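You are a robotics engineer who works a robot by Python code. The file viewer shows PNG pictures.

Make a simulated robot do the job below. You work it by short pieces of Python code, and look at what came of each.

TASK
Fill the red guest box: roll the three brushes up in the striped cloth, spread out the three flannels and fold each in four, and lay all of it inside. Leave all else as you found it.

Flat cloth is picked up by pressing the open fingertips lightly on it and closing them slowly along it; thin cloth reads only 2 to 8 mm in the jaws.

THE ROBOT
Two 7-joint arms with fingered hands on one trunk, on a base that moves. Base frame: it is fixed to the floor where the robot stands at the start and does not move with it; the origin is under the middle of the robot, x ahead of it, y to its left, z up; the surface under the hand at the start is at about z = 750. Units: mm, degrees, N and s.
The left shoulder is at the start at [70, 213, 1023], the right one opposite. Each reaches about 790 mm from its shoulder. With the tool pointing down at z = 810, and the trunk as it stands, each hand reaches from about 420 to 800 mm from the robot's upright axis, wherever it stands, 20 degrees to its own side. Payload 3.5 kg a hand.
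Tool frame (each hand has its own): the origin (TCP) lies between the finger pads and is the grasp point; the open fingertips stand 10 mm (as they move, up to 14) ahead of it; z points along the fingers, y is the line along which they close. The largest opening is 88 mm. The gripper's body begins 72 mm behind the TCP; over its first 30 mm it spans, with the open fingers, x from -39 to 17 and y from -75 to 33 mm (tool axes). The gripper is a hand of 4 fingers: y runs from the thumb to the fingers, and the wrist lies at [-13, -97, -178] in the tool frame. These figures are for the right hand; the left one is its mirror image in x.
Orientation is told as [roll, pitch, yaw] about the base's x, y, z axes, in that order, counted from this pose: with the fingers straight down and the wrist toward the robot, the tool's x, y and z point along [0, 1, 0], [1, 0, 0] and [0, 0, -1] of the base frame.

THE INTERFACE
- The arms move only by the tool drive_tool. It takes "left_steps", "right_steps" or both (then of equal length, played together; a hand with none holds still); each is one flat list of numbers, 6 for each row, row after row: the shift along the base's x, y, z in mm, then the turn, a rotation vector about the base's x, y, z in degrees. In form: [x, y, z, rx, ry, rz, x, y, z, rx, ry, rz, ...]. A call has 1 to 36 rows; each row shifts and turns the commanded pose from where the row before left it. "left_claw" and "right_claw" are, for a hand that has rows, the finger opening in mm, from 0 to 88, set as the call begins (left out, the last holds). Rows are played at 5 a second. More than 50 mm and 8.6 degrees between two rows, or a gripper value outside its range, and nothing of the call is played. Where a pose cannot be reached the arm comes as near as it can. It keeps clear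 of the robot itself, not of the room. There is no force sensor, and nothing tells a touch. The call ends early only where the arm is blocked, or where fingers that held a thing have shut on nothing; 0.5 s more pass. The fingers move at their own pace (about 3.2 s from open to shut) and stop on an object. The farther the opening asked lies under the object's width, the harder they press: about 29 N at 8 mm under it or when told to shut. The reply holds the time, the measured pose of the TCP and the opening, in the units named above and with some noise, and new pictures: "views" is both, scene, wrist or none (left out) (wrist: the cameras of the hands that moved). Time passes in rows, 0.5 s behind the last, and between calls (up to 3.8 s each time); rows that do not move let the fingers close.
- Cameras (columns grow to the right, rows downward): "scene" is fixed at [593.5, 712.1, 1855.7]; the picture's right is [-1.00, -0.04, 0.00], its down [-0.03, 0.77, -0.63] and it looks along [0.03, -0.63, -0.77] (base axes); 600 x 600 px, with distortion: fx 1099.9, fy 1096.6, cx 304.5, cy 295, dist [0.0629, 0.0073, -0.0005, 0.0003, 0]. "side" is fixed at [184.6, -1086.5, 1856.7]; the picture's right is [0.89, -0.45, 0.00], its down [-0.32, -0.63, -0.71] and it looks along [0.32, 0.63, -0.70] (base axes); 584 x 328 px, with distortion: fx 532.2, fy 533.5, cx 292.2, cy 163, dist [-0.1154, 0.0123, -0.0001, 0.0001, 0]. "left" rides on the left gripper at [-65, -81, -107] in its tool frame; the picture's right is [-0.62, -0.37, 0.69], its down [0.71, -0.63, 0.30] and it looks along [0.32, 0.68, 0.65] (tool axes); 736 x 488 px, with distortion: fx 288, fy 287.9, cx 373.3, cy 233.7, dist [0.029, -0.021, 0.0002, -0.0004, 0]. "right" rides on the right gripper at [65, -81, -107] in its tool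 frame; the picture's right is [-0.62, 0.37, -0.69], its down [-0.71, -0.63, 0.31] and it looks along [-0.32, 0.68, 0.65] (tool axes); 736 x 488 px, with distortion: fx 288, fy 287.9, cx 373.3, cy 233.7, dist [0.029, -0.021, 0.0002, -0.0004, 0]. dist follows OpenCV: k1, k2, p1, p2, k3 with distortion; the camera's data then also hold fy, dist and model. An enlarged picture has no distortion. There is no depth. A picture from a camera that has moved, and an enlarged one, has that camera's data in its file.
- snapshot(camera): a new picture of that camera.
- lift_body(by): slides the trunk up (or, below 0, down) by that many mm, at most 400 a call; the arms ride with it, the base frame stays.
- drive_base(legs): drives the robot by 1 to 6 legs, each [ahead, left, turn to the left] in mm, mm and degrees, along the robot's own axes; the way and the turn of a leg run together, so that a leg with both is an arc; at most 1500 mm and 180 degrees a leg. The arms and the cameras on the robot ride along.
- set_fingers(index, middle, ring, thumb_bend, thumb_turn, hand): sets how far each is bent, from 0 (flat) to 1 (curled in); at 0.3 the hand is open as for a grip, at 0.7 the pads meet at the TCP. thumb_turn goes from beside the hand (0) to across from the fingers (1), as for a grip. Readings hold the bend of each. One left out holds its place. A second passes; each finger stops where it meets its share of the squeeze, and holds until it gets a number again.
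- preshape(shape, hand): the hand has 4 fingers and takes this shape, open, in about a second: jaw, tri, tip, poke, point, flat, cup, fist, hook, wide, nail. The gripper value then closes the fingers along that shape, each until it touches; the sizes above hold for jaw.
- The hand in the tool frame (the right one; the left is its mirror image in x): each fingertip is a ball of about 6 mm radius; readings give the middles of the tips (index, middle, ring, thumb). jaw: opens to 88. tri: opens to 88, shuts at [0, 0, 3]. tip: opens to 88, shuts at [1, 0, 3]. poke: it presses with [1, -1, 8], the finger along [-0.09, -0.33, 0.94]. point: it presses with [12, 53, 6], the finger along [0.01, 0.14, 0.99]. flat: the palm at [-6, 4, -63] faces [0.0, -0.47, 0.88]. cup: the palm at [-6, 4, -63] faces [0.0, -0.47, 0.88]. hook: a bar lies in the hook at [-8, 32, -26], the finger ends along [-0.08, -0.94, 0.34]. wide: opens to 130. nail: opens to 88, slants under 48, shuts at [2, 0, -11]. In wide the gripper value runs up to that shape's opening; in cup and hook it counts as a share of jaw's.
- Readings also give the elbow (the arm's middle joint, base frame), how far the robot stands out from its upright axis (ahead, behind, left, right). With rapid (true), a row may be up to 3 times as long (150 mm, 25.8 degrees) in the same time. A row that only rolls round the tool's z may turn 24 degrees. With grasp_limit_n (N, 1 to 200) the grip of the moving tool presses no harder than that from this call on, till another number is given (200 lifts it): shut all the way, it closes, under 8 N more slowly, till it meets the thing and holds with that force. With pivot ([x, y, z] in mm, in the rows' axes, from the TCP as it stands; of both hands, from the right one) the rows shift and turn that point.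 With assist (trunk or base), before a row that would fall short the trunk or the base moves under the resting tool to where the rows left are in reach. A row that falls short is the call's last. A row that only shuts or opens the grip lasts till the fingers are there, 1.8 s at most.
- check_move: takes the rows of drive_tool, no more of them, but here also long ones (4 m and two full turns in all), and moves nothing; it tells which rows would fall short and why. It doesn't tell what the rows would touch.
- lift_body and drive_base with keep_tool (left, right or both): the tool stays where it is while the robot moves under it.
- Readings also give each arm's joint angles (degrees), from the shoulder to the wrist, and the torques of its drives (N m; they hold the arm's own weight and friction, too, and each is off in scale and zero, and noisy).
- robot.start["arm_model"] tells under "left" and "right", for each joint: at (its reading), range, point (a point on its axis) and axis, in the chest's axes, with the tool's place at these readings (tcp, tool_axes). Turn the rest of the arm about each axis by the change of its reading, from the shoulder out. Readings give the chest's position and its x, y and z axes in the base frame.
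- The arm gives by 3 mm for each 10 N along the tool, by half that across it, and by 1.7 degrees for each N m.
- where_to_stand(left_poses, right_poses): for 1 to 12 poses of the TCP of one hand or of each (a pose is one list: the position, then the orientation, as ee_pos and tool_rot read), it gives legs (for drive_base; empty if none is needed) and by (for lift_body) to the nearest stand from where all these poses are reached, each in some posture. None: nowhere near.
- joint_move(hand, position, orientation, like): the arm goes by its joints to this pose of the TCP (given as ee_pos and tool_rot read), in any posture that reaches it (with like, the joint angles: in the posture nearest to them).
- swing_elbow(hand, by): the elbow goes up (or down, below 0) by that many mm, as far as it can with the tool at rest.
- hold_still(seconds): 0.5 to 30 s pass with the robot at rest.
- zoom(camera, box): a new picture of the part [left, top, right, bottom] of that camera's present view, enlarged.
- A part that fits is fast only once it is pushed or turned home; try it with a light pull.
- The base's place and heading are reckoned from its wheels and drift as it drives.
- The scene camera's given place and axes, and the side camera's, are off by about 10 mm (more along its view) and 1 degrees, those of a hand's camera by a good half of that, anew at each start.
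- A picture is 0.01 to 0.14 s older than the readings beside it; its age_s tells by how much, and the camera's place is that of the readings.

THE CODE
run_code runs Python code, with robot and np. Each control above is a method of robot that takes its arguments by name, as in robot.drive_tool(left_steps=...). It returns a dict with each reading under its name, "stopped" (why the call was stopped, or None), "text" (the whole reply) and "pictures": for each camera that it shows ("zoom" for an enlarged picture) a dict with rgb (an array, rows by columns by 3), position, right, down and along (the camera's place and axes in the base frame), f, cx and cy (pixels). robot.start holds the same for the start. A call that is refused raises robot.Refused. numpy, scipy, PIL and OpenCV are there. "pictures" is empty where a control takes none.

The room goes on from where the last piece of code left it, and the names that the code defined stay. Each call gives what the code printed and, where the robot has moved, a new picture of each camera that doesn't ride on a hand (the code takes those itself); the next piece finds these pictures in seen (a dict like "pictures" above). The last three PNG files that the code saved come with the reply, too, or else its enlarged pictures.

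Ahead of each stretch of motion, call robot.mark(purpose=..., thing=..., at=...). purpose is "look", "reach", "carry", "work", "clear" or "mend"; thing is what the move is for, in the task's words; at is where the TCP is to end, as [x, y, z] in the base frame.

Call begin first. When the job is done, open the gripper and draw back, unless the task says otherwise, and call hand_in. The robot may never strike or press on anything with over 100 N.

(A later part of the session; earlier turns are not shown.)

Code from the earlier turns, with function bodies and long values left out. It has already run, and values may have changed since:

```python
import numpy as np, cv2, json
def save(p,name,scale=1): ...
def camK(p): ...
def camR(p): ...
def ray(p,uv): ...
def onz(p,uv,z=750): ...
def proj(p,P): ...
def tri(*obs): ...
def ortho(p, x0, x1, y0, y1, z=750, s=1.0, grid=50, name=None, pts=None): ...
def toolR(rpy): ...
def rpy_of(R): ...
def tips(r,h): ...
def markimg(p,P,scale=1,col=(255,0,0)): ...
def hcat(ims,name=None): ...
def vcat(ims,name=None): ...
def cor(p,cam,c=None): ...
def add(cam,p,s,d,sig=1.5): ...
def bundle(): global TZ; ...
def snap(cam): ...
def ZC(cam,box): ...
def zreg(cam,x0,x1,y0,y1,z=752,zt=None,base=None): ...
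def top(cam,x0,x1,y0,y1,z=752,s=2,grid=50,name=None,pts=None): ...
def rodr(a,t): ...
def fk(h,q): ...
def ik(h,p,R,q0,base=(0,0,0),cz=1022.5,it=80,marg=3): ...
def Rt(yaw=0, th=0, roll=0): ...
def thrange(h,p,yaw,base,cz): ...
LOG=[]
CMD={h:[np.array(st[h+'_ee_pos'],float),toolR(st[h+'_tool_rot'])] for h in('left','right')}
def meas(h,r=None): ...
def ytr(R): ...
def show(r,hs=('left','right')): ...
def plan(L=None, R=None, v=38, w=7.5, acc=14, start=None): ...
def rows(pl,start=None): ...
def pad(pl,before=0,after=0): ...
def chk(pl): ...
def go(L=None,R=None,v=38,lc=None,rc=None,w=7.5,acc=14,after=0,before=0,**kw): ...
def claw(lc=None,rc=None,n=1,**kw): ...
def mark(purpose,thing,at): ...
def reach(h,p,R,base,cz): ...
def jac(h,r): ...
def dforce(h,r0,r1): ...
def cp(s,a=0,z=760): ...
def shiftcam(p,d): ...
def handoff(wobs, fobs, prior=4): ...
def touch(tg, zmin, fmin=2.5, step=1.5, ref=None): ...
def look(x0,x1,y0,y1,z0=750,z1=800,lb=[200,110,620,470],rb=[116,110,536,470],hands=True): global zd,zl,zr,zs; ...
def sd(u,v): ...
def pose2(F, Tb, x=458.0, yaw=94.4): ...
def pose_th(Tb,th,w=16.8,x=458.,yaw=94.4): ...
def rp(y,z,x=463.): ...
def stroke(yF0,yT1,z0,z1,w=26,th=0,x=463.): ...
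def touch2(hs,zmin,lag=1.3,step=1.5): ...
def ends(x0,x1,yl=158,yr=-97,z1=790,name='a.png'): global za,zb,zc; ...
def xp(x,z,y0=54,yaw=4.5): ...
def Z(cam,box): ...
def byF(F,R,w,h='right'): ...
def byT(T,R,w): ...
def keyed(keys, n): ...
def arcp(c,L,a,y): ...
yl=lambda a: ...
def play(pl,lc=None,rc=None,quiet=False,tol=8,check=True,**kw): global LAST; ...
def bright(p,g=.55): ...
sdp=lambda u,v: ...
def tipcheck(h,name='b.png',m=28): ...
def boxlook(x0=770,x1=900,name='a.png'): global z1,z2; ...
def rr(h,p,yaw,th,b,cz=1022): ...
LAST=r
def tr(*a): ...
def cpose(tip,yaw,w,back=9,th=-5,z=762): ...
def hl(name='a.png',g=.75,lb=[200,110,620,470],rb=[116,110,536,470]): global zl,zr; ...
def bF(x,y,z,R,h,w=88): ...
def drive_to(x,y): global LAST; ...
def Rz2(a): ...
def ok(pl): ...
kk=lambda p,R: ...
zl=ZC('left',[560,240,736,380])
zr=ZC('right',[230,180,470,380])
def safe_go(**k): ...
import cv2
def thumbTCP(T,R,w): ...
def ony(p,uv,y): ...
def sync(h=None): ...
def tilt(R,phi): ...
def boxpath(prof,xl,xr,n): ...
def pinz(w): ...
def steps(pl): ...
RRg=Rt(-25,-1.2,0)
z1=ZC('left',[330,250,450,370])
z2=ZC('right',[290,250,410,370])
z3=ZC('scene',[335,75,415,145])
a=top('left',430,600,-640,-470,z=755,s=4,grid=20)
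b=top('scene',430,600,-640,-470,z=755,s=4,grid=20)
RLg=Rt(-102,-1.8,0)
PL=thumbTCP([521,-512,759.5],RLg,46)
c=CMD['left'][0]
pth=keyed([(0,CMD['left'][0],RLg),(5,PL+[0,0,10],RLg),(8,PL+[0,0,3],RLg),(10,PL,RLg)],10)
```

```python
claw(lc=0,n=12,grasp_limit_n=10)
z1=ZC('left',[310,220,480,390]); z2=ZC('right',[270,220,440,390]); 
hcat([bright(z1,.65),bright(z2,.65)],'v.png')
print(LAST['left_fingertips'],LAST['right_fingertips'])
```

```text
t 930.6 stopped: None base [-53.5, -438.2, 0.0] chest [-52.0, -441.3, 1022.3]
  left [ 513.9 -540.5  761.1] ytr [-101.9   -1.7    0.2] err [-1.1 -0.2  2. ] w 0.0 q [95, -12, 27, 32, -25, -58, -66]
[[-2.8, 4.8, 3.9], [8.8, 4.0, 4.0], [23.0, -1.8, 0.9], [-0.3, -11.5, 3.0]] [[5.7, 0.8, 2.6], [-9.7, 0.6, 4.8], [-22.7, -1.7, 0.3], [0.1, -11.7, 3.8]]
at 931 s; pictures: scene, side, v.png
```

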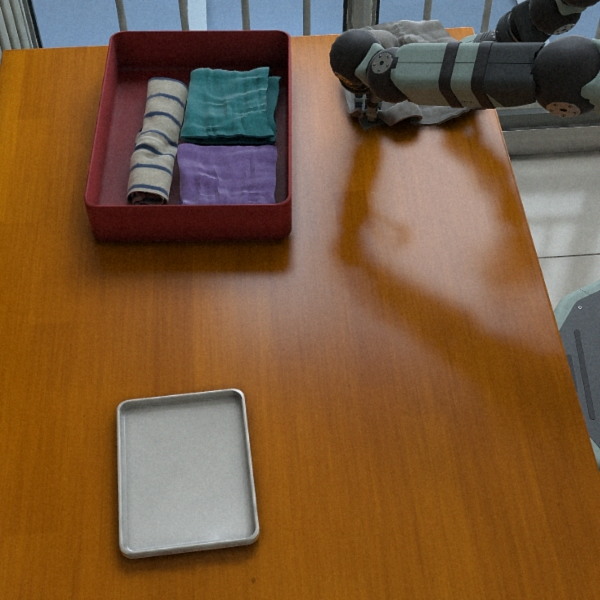

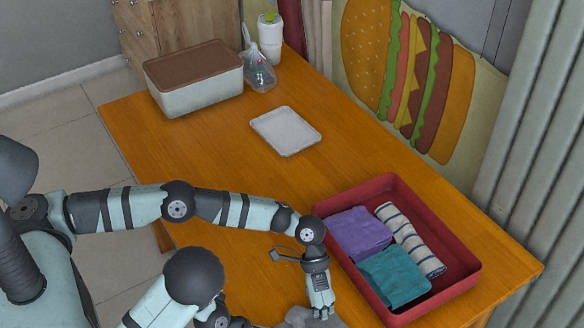

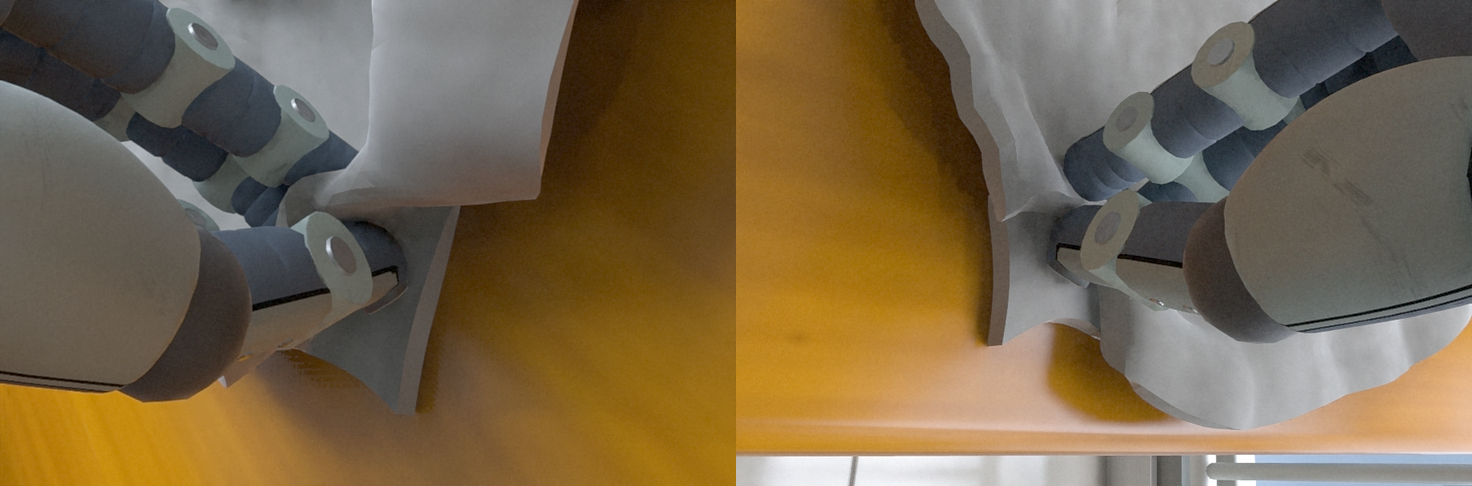

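```python
def pair(M,a,d,z,dz=0):
    u=np.array([np.cos(np.radians(a)),np.sin(np.radians(a)),0])*d/2; M=np.array([M[0],M[1],z],float)
    return M+u-[0,0,dz/2],M-u+[0,0,dz/2]
l1,r1=pair((446,-561),18,152,785); l2,r2=pair((452,-555),21,178,850,6)
mark('work','spread the grey flannel',list(np.round(l2)))
go(L=[(l1,RLg),(l2,Rt(-96,-1.5))],R=[(r1,RRg),(r2,Rt(-21,-1.2))],v=[9,16])
hl(); print(LAST['left_fingertips'],LAST['right_fingertips'])
```

```text
t 932.9 stopped: None base [-53.5, -438.2, 0.0] chest [-51.1, -441.7, 1022.8]
  left [ 534.3 -523.1  847.4] ytr [-95.9  -1.6   0.2] err [-0.8  0.   0.4] w 0.0 q [106, -8, 30, 38, -24, -60, -59]
  right [ 368.2 -586.7  853.2] ytr [-21.3  -1.   -0. ] err [-0.7  0.2  0.2] w 0.0 q [149, 8, 42, 136, 53, 7, 42]
[[-2.8, 4.8, 3.9], [8.8, 4.0, 4.0], [23.0, -1.8, 0.9], [0.9, -10.4, 3.6]] [[5.7, 0.8, 2.6], [-10.1, -0.2, 5.0], [-22.7, -1.7, 0.3], [0.1, -11.7, 3.8]]
at 933 s; pictures: scene, side, a.png
```

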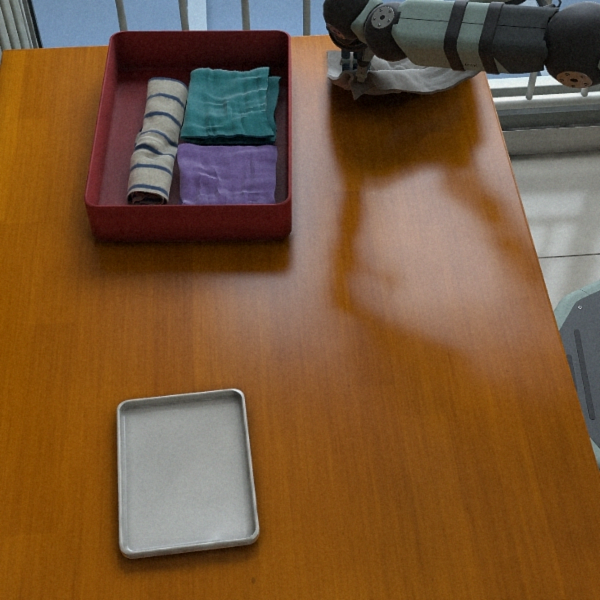

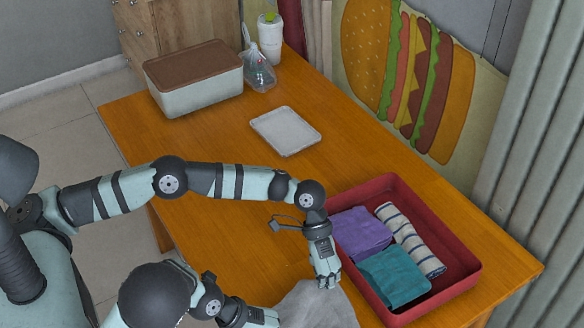

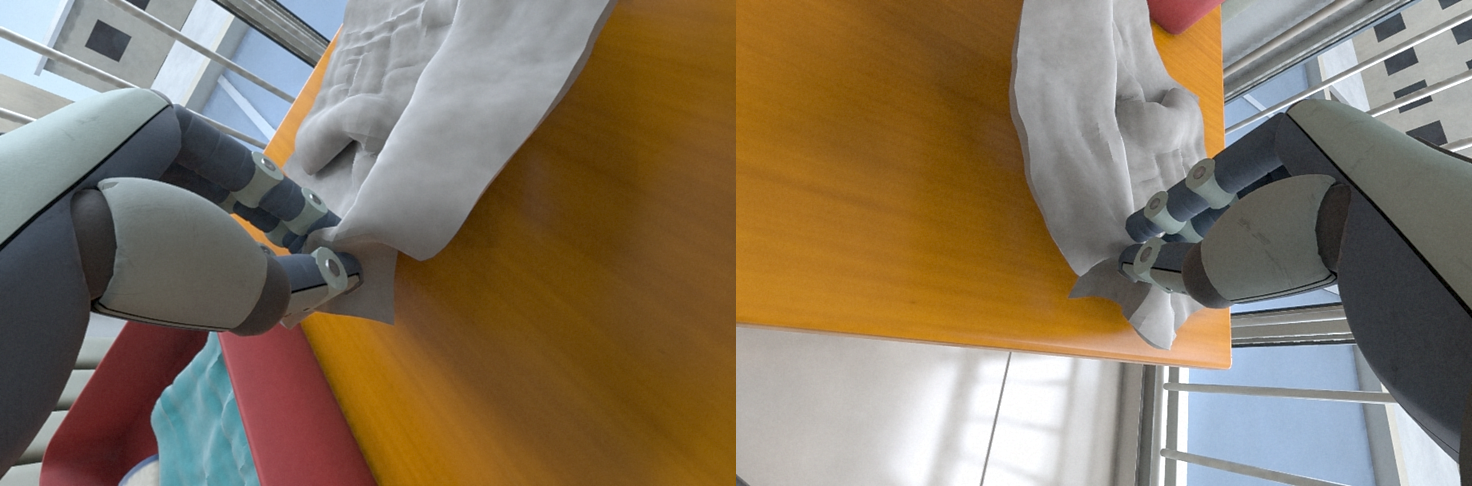

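```python
K=[((474,-522),34,186,925,12,-82,-8),((518,-452),61,190,995,16,-52,19),((572,-368),89,191,1012,18,-20,48)]
L=[];R=[]
for M,a,d,z,dz,yl,yr in K:
    l,r_=pair(M,a,d,z,dz); L.append((l,Rt(yl,-1.2))); R.append((r_,Rt(yr,-1.2)))
pl=plan(L,R,v=24,w=6,acc=8); steps(pl); print(len(pl['left']),robot.check_move(**rows(pl))['text'][:300])
print([round(float(np.linalg.norm(a[0]-b[0]))) for a,b in zip(pl['left'],pl['right'])])
```

```text
left max step 23.4 max turn 5.8
right max step 23.3 max turn 5.3
18 every row is in reach
left fingertips at the last pose, as now bent (base frame): [[576.0, -277.0, 1000.0], [580.0, -266.0, 1000.0], [580.0, -251.0, 1003.0], [563.0, -268.0, 1001.0]]
right fingertips at the last pose, as now bent (base frame): [[566.0, -458.0, 1019.0], [577.0, -470.0, 1017.0], [586.
[179, 180, 183, 184, 186, 187, 187, 188, 188, 190, 191, 192, 192, 192, 191, 192, 192, 192]
at 933 s; pictures: scene, side
```

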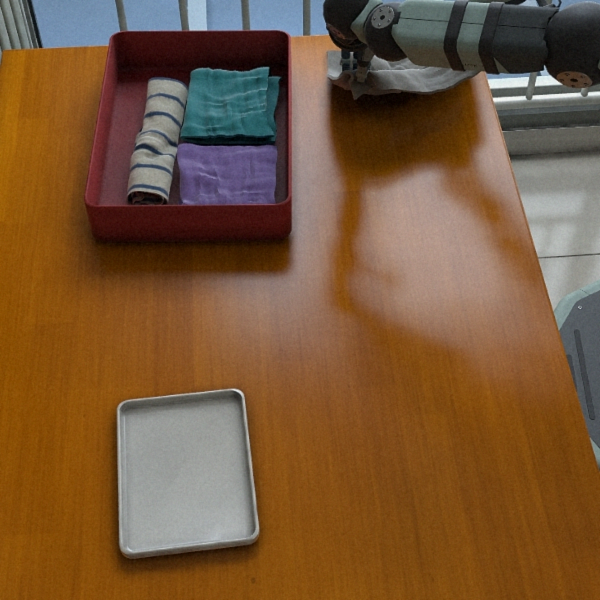

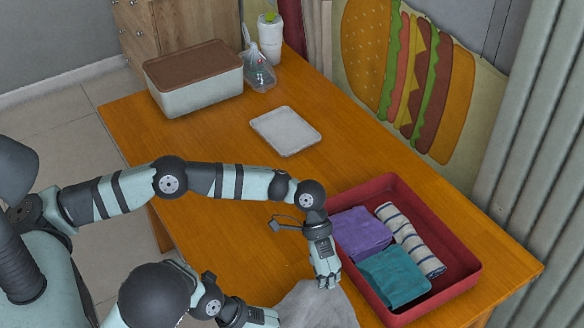

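```python
mark('work','spread the grey flannel',list(np.round(pl['left'][-1][0])))
play(pl)
z1=ZC('side',[250,180,400,328]); z2=ZC('scene',[250,20,470,260]); hcat([bright(z1,.8),bright(z2,.8)],'v.png')
hcat([bright(snap('left'),.75),bright(snap('right'),.75)],'w.png')
```

```text
t 937.9 stopped: None base [-53.5, -438.2, 0.0] chest [-51.2, -441.0, 1022.7]
  left [ 572.9 -273.3 1004.1] ytr [-20.   -1.    0.3] err [-0.8 -0.8  1.1] w 0.0 q [148, 9, 12, 80, 3, -33, -22]
  right [ 569.4 -463.3 1021.5] ytr [48.  -1.4 -0.4] err [-0.9  0.2  0.5] w 0.0 q [135, 6, 40, 61, 18, -45, -48]
at 939 s; pictures: scene, side, v.png, w.png
```

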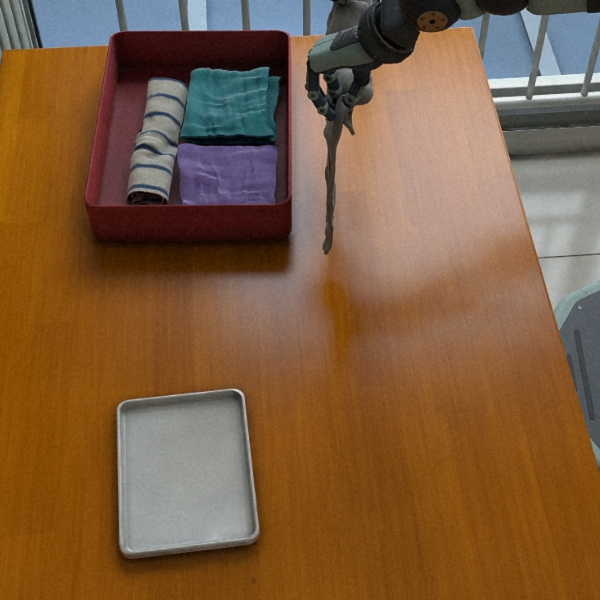

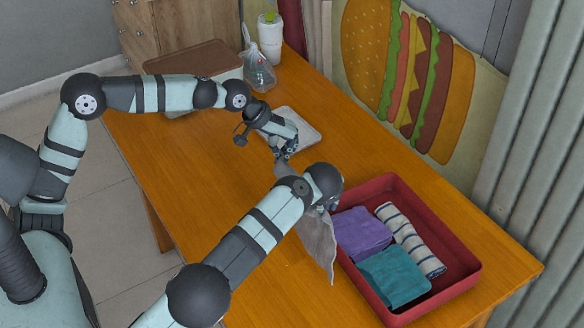

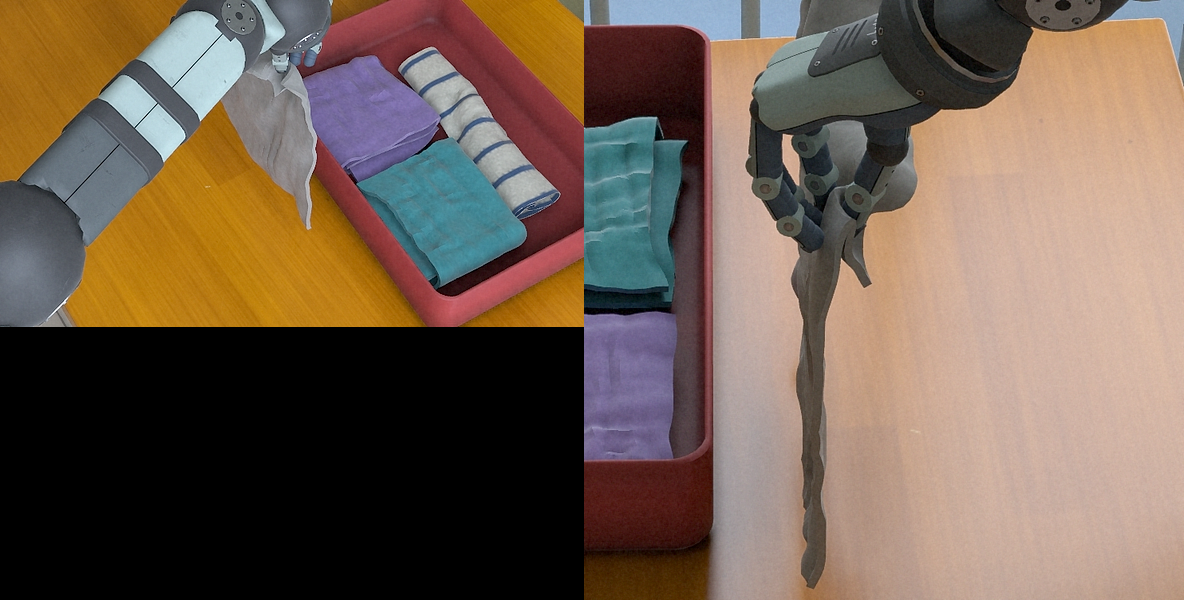

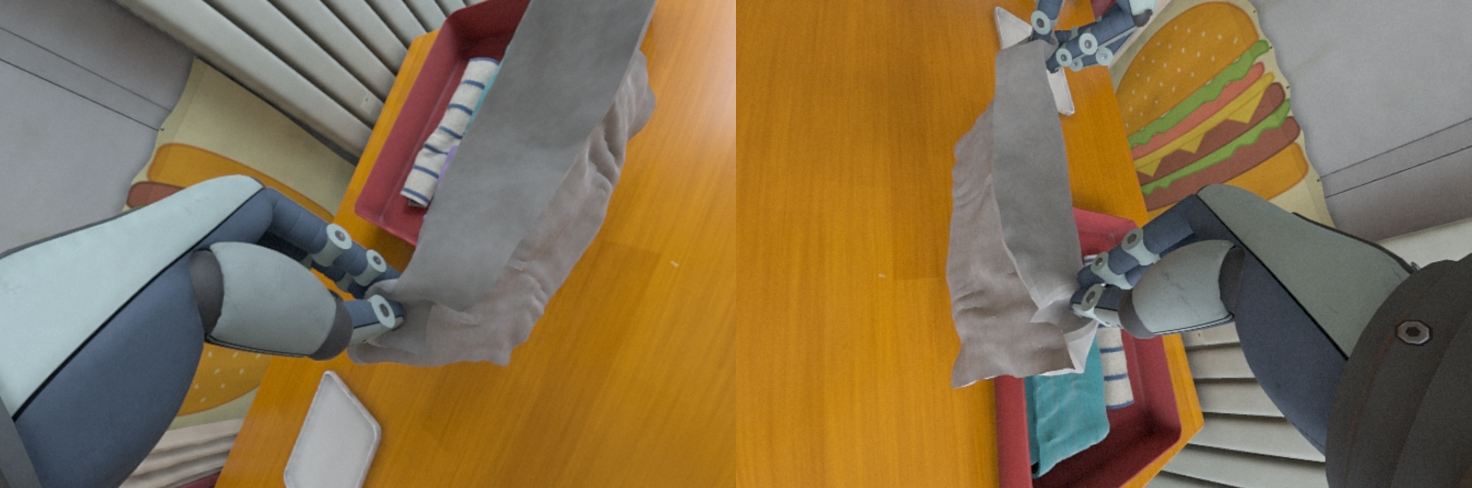

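```python
pL=snap('left'); pR=snap('right'); pS=seen['scene']; pD=seen['side']
print('BR',tr((z1,(310,229)),(pR,(953-736,387))))
print('BL',tr((z2,(811-584,587)),(pR,(958-736,140))), tr((z2,(811-584,587)),(pL,(508,365))))
print('cornerL',tr((z2,(868-584,286)),(pR,(1000-736,8))))
def ray(p,uv):
    a=onz(p,uv,0.); o=np.array(p['position']); d=a-o; return o,d/np.linalg.norm(d)
# flap edge: planes from both hand cameras
for y in (-330,-370,-410):
    best=[]
    for uv in [(995,110),(993,150),(996,190),(1003,230),(1020,270)]:
        P=ony(pR,(uv[0]-736,uv[1]),y); best.append((np.round(P),np.round(proj(pL,P[None])[0])))
    print(y,best)
```

```text
BR (array([ 579.2, -514. ,  782.4]), [0.6, 0.6])
BL (array([ 576.6, -225.6,  798.7]), [0.6, 0.6]) (array([ 575.6, -231.4,  791.6]), [0.4, 0.4])
cornerL (array([ 548. , -239.8,  989. ]), [5.6, 5.6])
Traceback (most recent call last):
  File "code2", line 11, in onz
    v=ray(p,uv); o=np.array(p['position'],float); t=(z-o[2])/v[:,2]; r=o+v*t[:,None]
  File "code334", line 6, in ray
    a=onz(p,uv,0.); o=np.array(p['position']); d=a-o; return o,d/np.linalg.norm(d)
  File "code2", line 11, in onz
    v=ray(p,uv); o=np.array(p['position'],float); t=(z-o[2])/v[:,2]; r=o+v*t[:,None]
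  File "code334", line 6, in ray
    a=onz(p,uv,0.); o=np.array(p['position']); d=a-o; return o,d/np.linalg.norm(d)
RecursionError: maximum recursion depth exceeded
at 940 s; pictures: none, as the robot has not moved
```

```python
def ray(p,uv):
    K,d=camK(p); n=cv2.undistortPoints(np.array(uv,float).reshape(-1,1,2),K,d).reshape(-1,2)
    v=np.c_[n,np.ones(len(n))]@camR(p); return v/np.linalg.norm(v,axis=1,keepdims=True)
print([k for k in ('K','L','R','P','a','b','c') if callable(globals().get(k))])
q1=ZC('left',[380,0,700,340]); q2=ZC('right',[190,20,400,360])
hcat([bright(q1,.75),bright(q2,.75)],'v.png')
```

```text
[]
at 940 s; pictures: v.png
```

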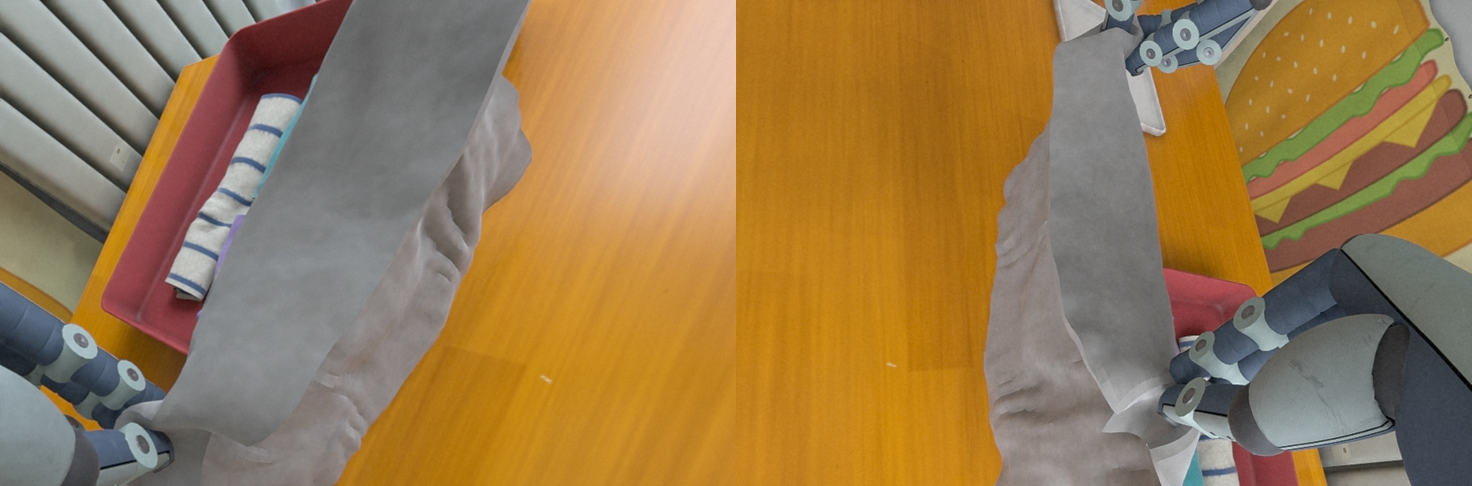

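```python
EL=[(262,440),(295,410),(330,350),(370,295),(410,230),(440,185),(465,150),(490,90),(510,45),(528,0)]
ER=[(1056,50),(1052,100),(1049,160),(1050,230),(1058,280),(1066,320),(1085,365),(1110,410)]
ELd=np.array([np.interp(np.linspace(0,9,200),range(10),[e[i] for e in EL]) for i in(0,1)]).T
for e in ER:
    c=[tri((q1,tuple(u)),(q2,(e[0]-736,e[1]))) for u in ELd]; i=int(np.argmin([x[1][0] for x in c])); print(np.round(c[i][0]),c[i][1])
```

```text
[ 538. -287.  985.] [1.2, 1.2]
[ 552. -285.  954.] [0.0, 0.0]
[ 569. -292.  913.] [0.0, 0.0]
[ 608. -292.  829.] [0.0, 0.0]
[ 691. -261.  669.] [0.1, 0.1]
[ 877. -187.  322.] [0.1, 0.1]
[ 544. -445.  973.] [6.4, 6.4]
[ 556. -462.  961.] [11.8, 11.8]
at 940 s; pictures: none, as the robot has not moved
```

```python
RY=lambda ph,R_: rodr([0,1,0],np.radians(ph))@R_
AL=Rt(-20,-1.2); AR=Rt(48,-1.2)
yl,yr=-259,-449
Lk=[((597,yl-4,976),0),((595,yl,957),1),((568,yl,925),4),((500,yl,860),10),((432,yl,805),9),((409,yl,781),5),((405,yl,766),1.2)]
Rk=[((597,yr-4,1003),0),((595,yr,985),1),((566,yr,952),4),((488,yr,876),10),((409,yr,812),9),((382,yr,783),5),((377,yr,766),1.2)]
pl=plan([(p,RY(f,AL)) for p,f in Lk],[(p,RY(f,AR)) for p,f in Rk],v=[14,12,16,20,20,14,8],w=6,acc=6)
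steps(pl); print(len(pl['left']))
print([round(float(np.linalg.norm(a[0]-b[0]))) for a,b in zip(pl['left'],pl['right'])])
mark('work','spread the grey flannel',[405,yl,766])
play(pl)
hl()
top('scene',290,680,-560,-170,z=754,s=2,grid=50).save('v.png')
```

```text
left max step 16.8 max turn 1.7
right max step 19.3 max turn 1.7
26
[192, 192, 192, 192, 192, 192, 192, 192, 192, 192, 191, 191, 191, 191, 191, 191, 191, 191, 191, 192, 192, 192, 192, 192, 192, 192]
t 945.3 stopped: None base [-53.5, -438.2, 0.0] chest [-51.9, -440.8, 1022.7]
  left [ 403.8 -259.6  766.9] ytr [-19.8   0.   -0.3] err [-1.2 -0.6  0.9] w 0.0 q [139, 19, 6, 128, -1, 22, -33]
  right [ 376.  -448.1  767.3] ytr [47.9 -0.2  1. ] err [-1.   0.9  1.3] w 0.0 q [124, 16, 41, 121, 16, 17, -43]
at 945 s; pictures: scene, side, a.png, v.png
```

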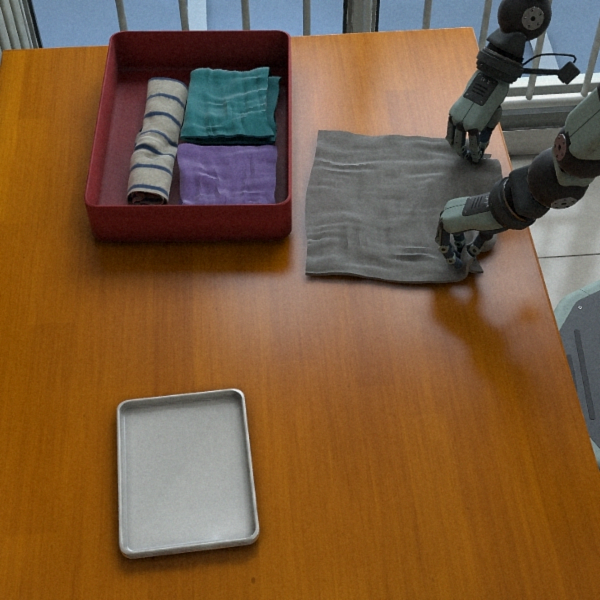

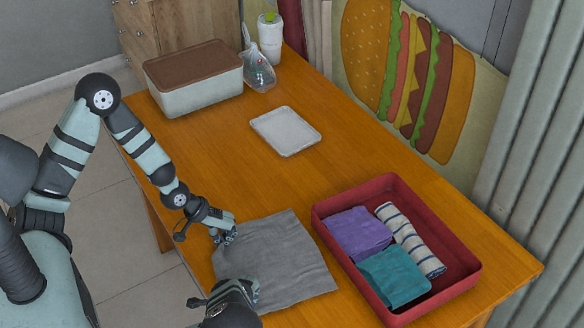

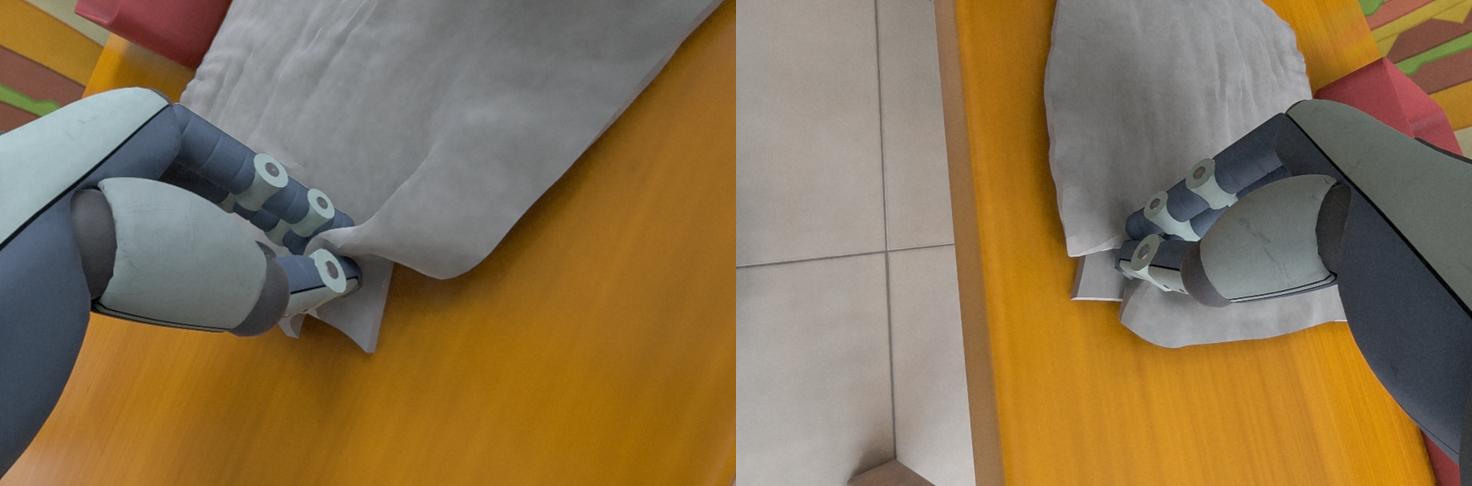

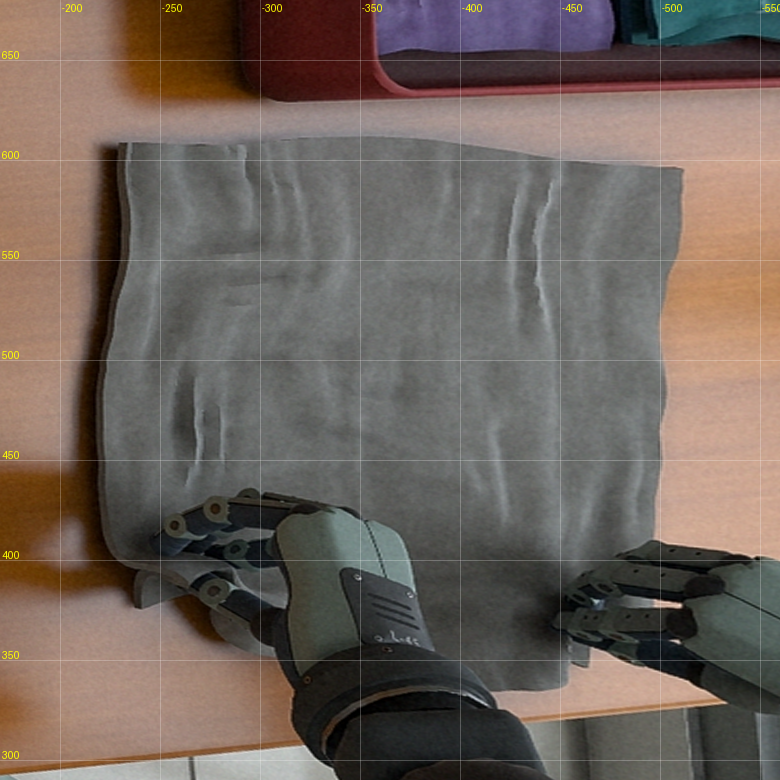

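```python
AL2=Rt(-20,-1.8); AR2=Rt(48,-1.2)
def spreadrows(h,Rq,zc,dist,n=10):
    c=CMD[h][0]; d=Rq[:,1].copy(); d[2]=0; d/=np.linalg.norm(d)
    e=c-d*dist; e[2]=zc; m=c-d*dist*0.08; m[2]=zc+0.5
    return keyed([(0,c,CMD[h][1]),(2,m,Rq),(6,np.r_[(c-d*dist*.52)[:2],zc],Rq),(n,e,Rq)],n)
pl={'left':spreadrows('left',AL2,761,24),'right':spreadrows('right',AR2,762.5,24)}
mark('work','spread the grey flannel',list(np.round(pl['left'][-1][0])))
play(pl,lc=52,rc=52,grasp_limit_n=200)
hl(); print(np.round(tips(LAST,'left'),1),np.round(tips(LAST,'right'),1))
```

```text
t 947.9 stopped: None base [-53.5, -438.2, 0.0] chest [-52.1, -440.9, 1022.7]
  left [ 381.5 -251.4  762.3] ytr [-19.8  -1.8  -0.1] err [-0.9 -0.6  1.3] w 53.6 q [139, 22, 3, 134, -4, 28, -38]
  right [ 359.9 -466.4  763.4] ytr [47.9 -1.   0.1] err [-1.   0.4  0.9] w 51.3 q [125, 19, 38, 127, 14, 21, -46]
[[ 410.1 -266.5  760.9]
 [ 414.5 -254.5  760.3]
 [ 420.3 -241.2  763.6]
 [ 351.  -240.6  758.1]] [[ 377.8 -439.4  760.5]
 [ 388.1 -448.4  761.2]
 [ 398.6 -458.   763.4]
 [ 337.6 -490.7  760.9]]
at 948 s; pictures: scene, side, a.png
```

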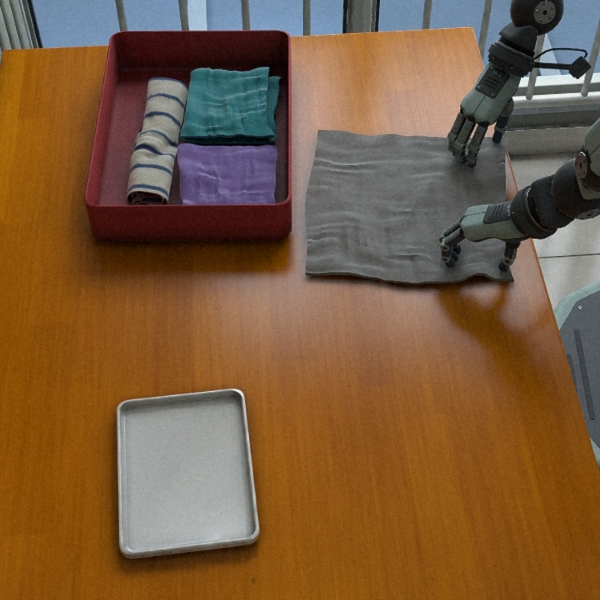

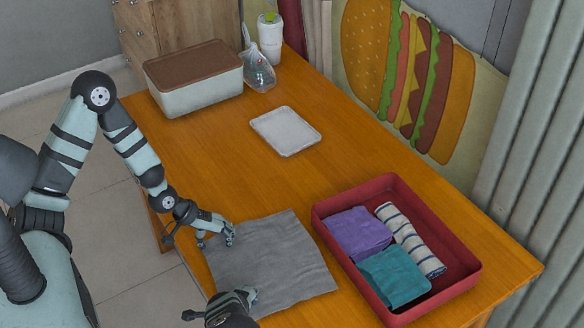

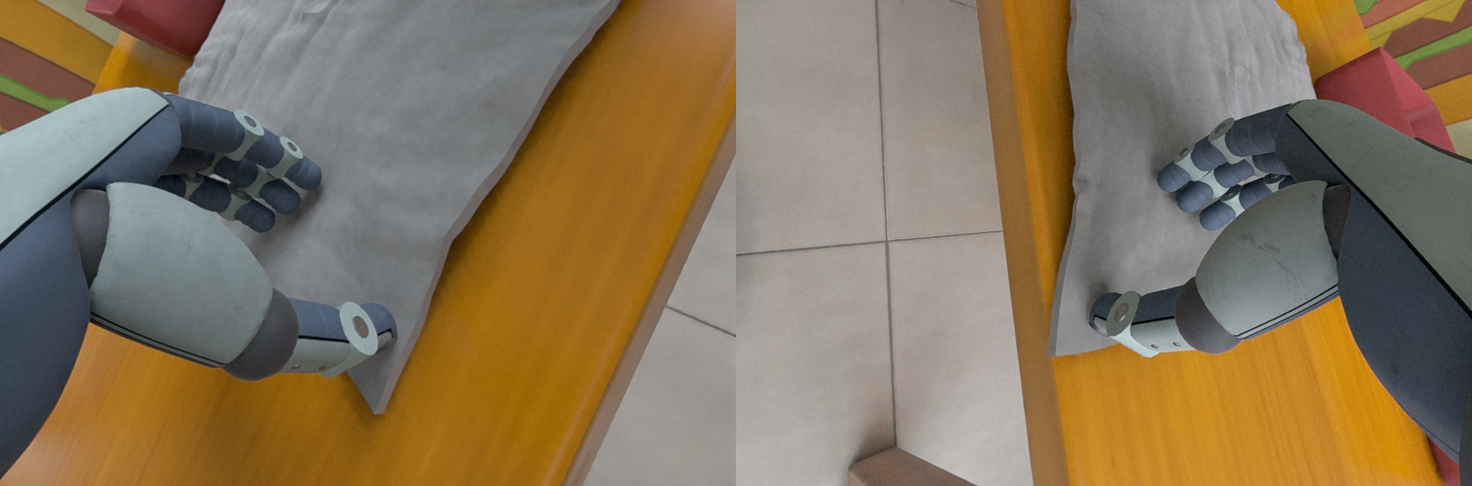

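```python
print(onz(zl,(380,412),752),onz(zr,(1051-736,355),752))
a=top('scene',290,650,-560,-170,z=754,s=2,grid=50); b=top('side',290,650,-560,-170,z=754,s=2,grid=50); hcat([a,b],'v.png')
# how the earlier first folds were pinched
for l in LOG:
    if 740<l['time']<765 : print(l['time'],l['left_ee_pos'],l['left_tool_rot'],l['left_width'],l['right_ee_pos'],l['right_tool_rot'],l['right_width'])
```

```text
[ 337.35279666 -219.49068562  752.        ] [ 319.88626724 -498.97155187  752.        ]
742.7 [482.1, -208.2, 799.5] [-0.1, -1.3, -0.3] 70.8 [479.9, -442.3, 800.2] [0.1, -1.2, -0.1] 56.3
744.1 [482.1, -208.2, 799.5] [-0.1, -1.3, -0.3] 57.4 [480.0, -442.3, 800.2] [0.1, -1.2, -0.1] 56.3
745.4 [471.6, -203.9, 764.1] [-0.1, -1.3, -0.3] 57.4 [472.7, -442.9, 766.1] [0.1, -1.2, -0.1] 56.3
746.1 [471.6, -203.8, 762.3] [-0.1, -1.3, -0.3] 57.4 [472.8, -443.3, 764.5] [0.1, -1.2, -0.1] 56.3
746.7 [471.6, -203.6, 761.8] [-0.1, -1.3, -0.2] 57.4 [472.8, -443.1, 763.4] [0.1, -1.2, -0.1] 56.0
747.4 [471.8, -203.5, 760.8] [-0.1, -1.3, -0.3] 54.5 [472.7, -443.0, 763.0] [0.1, -1.2, -0.1] 56.0
748.1 [471.7, -203.9, 760.5] [-0.1, -1.2, -0.3] 55.4 [472.6, -442.9, 763.1] [0.1, -1.2, 0.0] 56.3
753.2 [471.3, -204.0, 761.3] [-0.1, -1.2, -0.3] 0.0 [472.5, -442.9, 763.7] [0.1, -1.2, -0.1] 0.0
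756.1 [422.1, -202.8, 896.3] [-0.2, -1.3, -0.3] 0.0 [421.7, -444.0, 897.6] [0.3, -1.1, -0.3] 0.0
761.5 [558.0, -202.4, 770.9] [-0.2, 9.8, -0.1] 0.0 [558.2, -443.8, 772.5] [-0.2, 9.6, 0.1] 0.0
763.4 [559.7, -202.1, 802.7] [0.0, 2.0, -0.2] 42.6 [559.6, -444.1, 803.6] [0.0, 2.0, 0.2] 41.2
at 948 s; pictures: v.png
```

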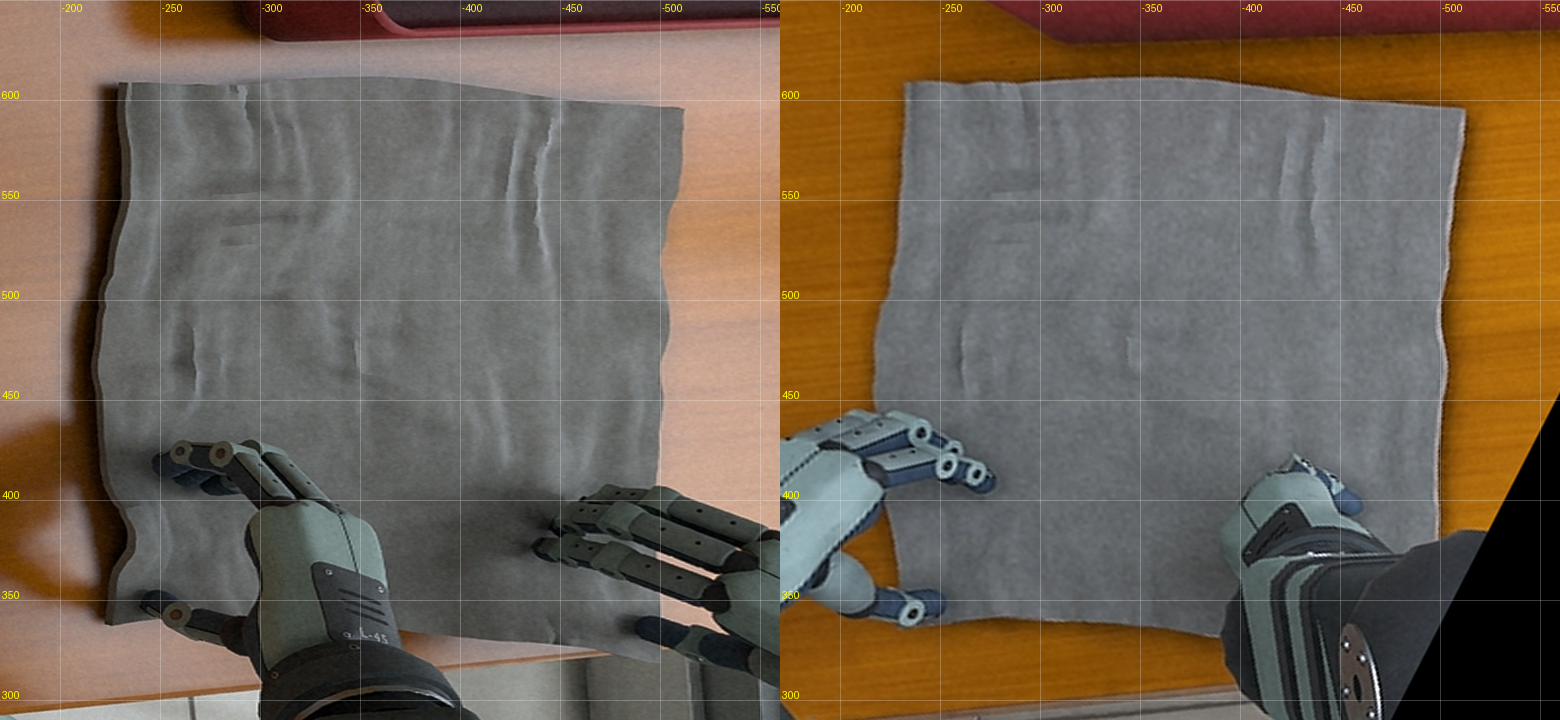

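```python
Rl=Rt(-2.6,-1.2); PL=np.array([464,-238,763.]); PR=np.array([451,-481,764.5])
cl,cr=CMD['left'][0],CMD['right'][0]
Lk=[(0,cl,CMD['left'][1]),(2,cl+[1,0,14],CMD['left'][1]),(6,(cl+PL)/2+[0,0,30],Rt(-11,-1.4)),(10,PL+[-2,0,18],Rl),(12,PL+[0,0,5],Rl),(14,PL,Rl)]
Rk=[(0,cr,CMD['right'][1]),(2,cr+[1,0,14],Rt(47,-1.2)),(6,(cr+PR)/2+[0,0,30],Rt(22,-1.2)),(10,PR+[-2,0,18],Rt(-1,-1.2)),(12,PR+[0,0,5],Rl),(14,PR,Rl)]
pl={'left':keyed(Lk,14),'right':keyed(Rk,14)}; steps(pl)
mark('reach','grey flannel, first fold',list(PL))
play(pl,lc=57,rc=56,grasp_limit_n=200)
touch2(['left','right'],759,lag=1.3)
hl(); print(np.round(tips(LAST,'left'),1),np.round(tips(LAST,'right'),1))
```

```text
left max step 13.6 max turn 3.0
right max step 15.0 max turn 8.0
t 951.1 stopped: None base [-53.5, -438.2, 0.0] chest [-51.6, -440.5, 1023.1]
  left [ 464.  -237.9  763. ] ytr [-2.7 -1.4 -0.1] err [ 0.   0.1 -0. ] w 56.3 q [135, 12, 8, 118, 8, 21, -10]
  right [ 449.7 -480.6  765.1] ytr [-2.4 -1.  -0.1] err [-1.3  0.4  0.6] w 54.5 q [124, -1, 43, 109, 47, 18, 17]
{'left': (763.0, -0.0), 'right': (764.5, 0.6)}
{'left': (761.5, 0.8), 'right': (763.0, 1.0)}
{'left': (760.0, 1.3), 'right': (761.5, 1.6)}
[[ 496.7 -244.6  758.7]
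 [ 497.9 -230.1  757.8]
 [ 499.1 -217.4  762. ]
 [ 426.9 -236.9  758.6]] [[ 483.8 -476.7  760.6]
 [ 483.  -490.1  760.3]
 [ 482.9 -504.6  763.7]
 [ 414.  -478.3  760.5]]
at 952 s; pictures: scene, side, a.png
```

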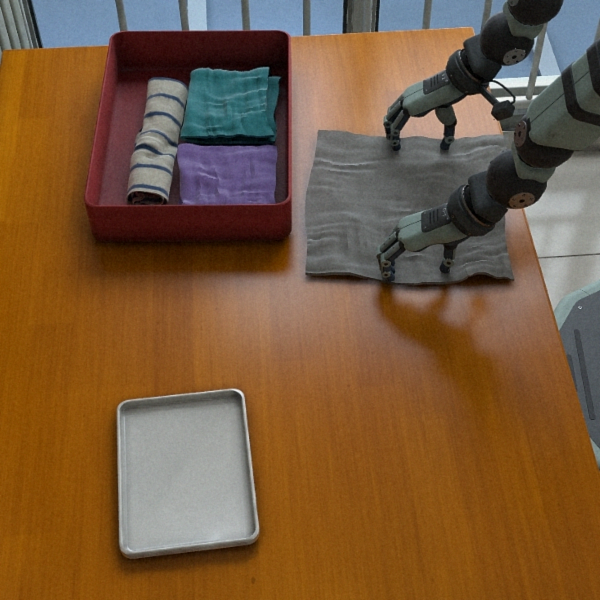

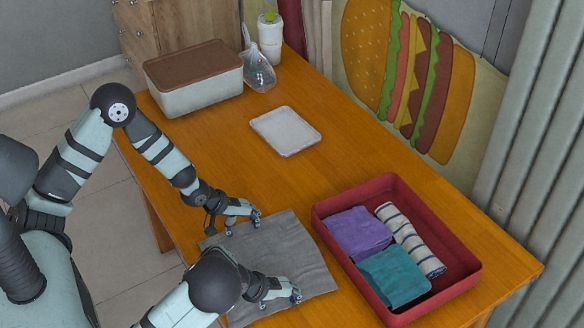

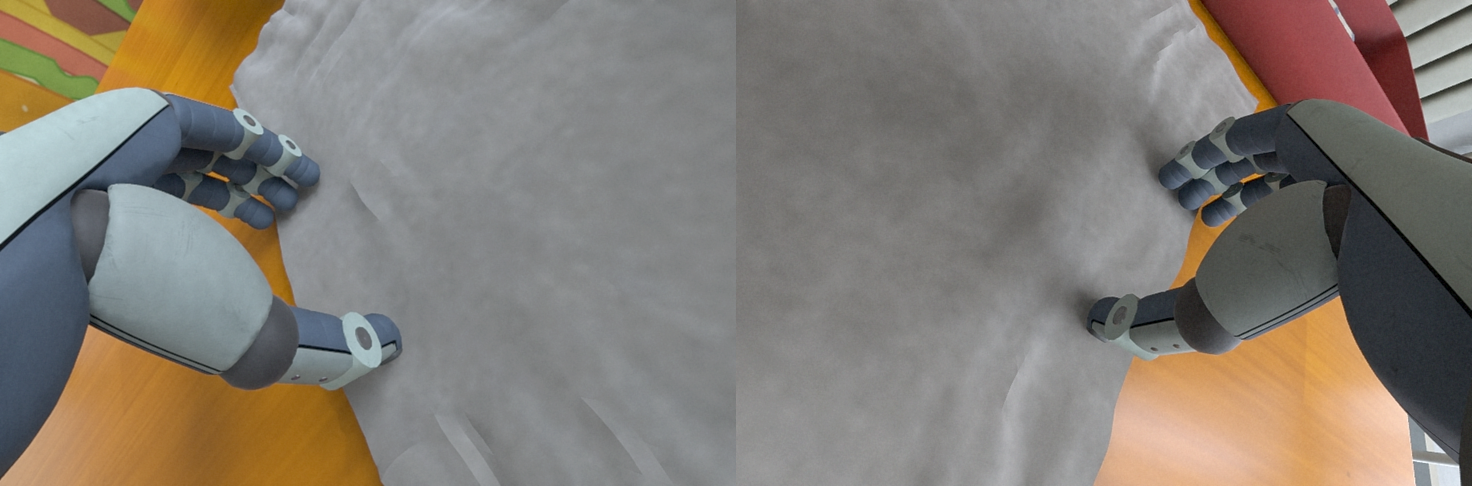

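```python
claw(lc=0,rc=0,n=12,grasp_limit_n=10)
hl(); print(LAST['left_fingertips'],LAST['right_fingertips'])
top('scene',290,650,-560,-170,z=754,s=2,grid=50).save('v.png')
```

```text
t 957.3 stopped: None base [-53.5, -438.2, 0.0] chest [-52.7, -440.7, 1022.9]
  left [ 463.5 -239.2  763. ] ytr [-2.7 -1.6 -0.1] err [-0.5 -1.2  3. ] w 0.0 q [134, 12, 8, 118, 8, 22, -10]
  right [ 449.4 -480.   764. ] ytr [-2.4 -1.  -0.1] err [-1.6  1.   2.5] w 0.0 q [124, -2, 43, 109, 47, 18, 17]
[[-5.7, 2.6, 3.5], [8.7, 2.9, 3.8], [23.0, -1.8, 0.8], [-2.6, -14.4, 3.4]] [[1.6, 3.0, 2.1], [-8.7, 3.4, 3.7], [-23.9, -1.3, 1.5], [-0.8, -10.7, 3.2]]
at 957 s; pictures: scene, side, a.png, v.png
```

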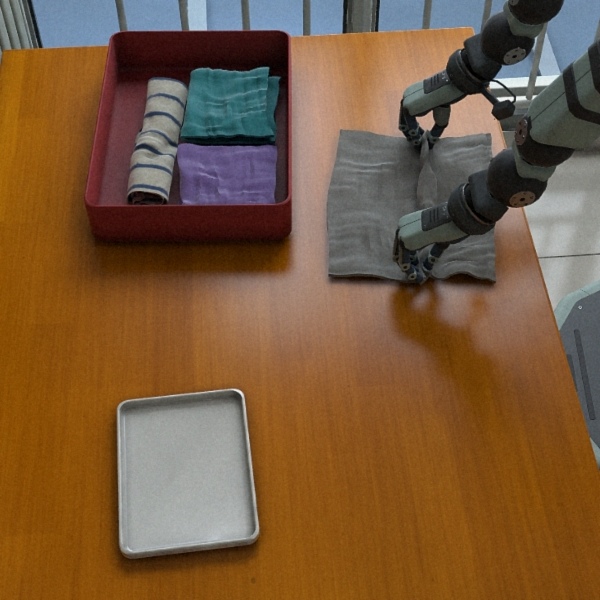

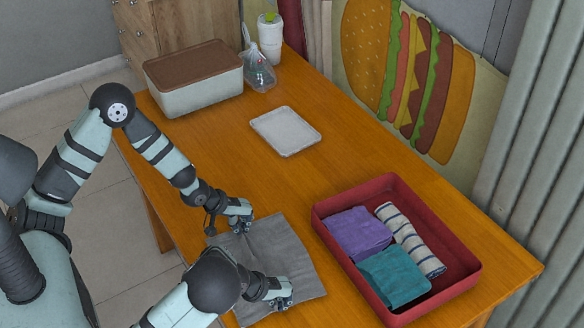

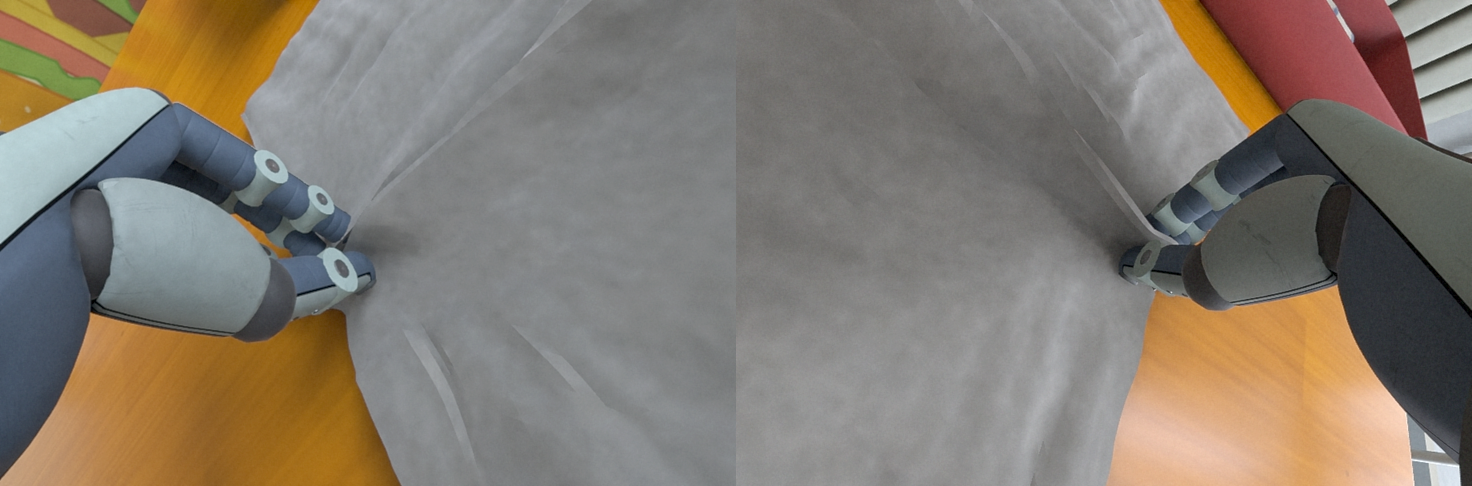

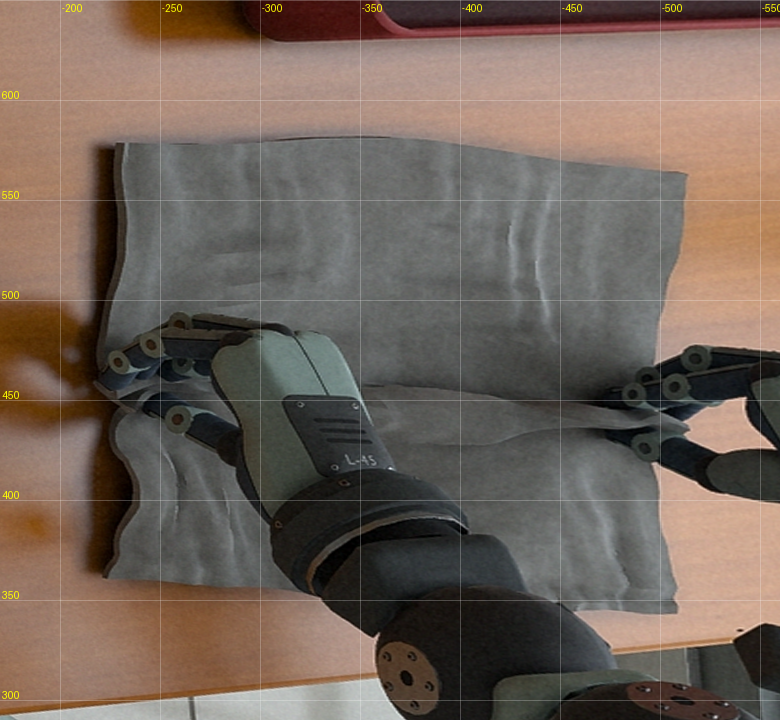

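```python
yl,yr=-238,-481.5
R00=Rt(0,-1.2)
mark('work','fold the grey flannel',[422,yl,897])
go(L=[([462,yl,785],Rl),([445,yl,850],Rt(-1,-1.2)),([422,yl,900],R00)],R=[([450,yr,786],Rl),([440,yr,851],Rt(-1,-1.2)),([422,yr,901],R00)],v=[10,18,16],acc=8)
z2=ZC('scene',[380,40,540,300]); z1=ZC('side',[190,180,330,328]); hcat([bright(z2,.75),bright(z1,.75)],'v.png'); hl()
```

```text
t 960.2 stopped: None base [-53.5, -438.2, 0.0] chest [-52.2, -440.5, 1022.8]
  left [ 421.  -238.1  900.2] ytr [-0.1 -1.2  0.1] err [-1.  -0.1  0.2] w 0.0 q [163, 13, 10, 129, 16, 3, -4]
  right [ 420.5 -480.3  901.9] ytr [-0.2 -0.8  0.1] err [-1.5  1.2  0.9] w 0.0 q [145, 7, 52, 117, 51, 0, 15]
at 962 s; pictures: scene, side, v.png, a.png
```

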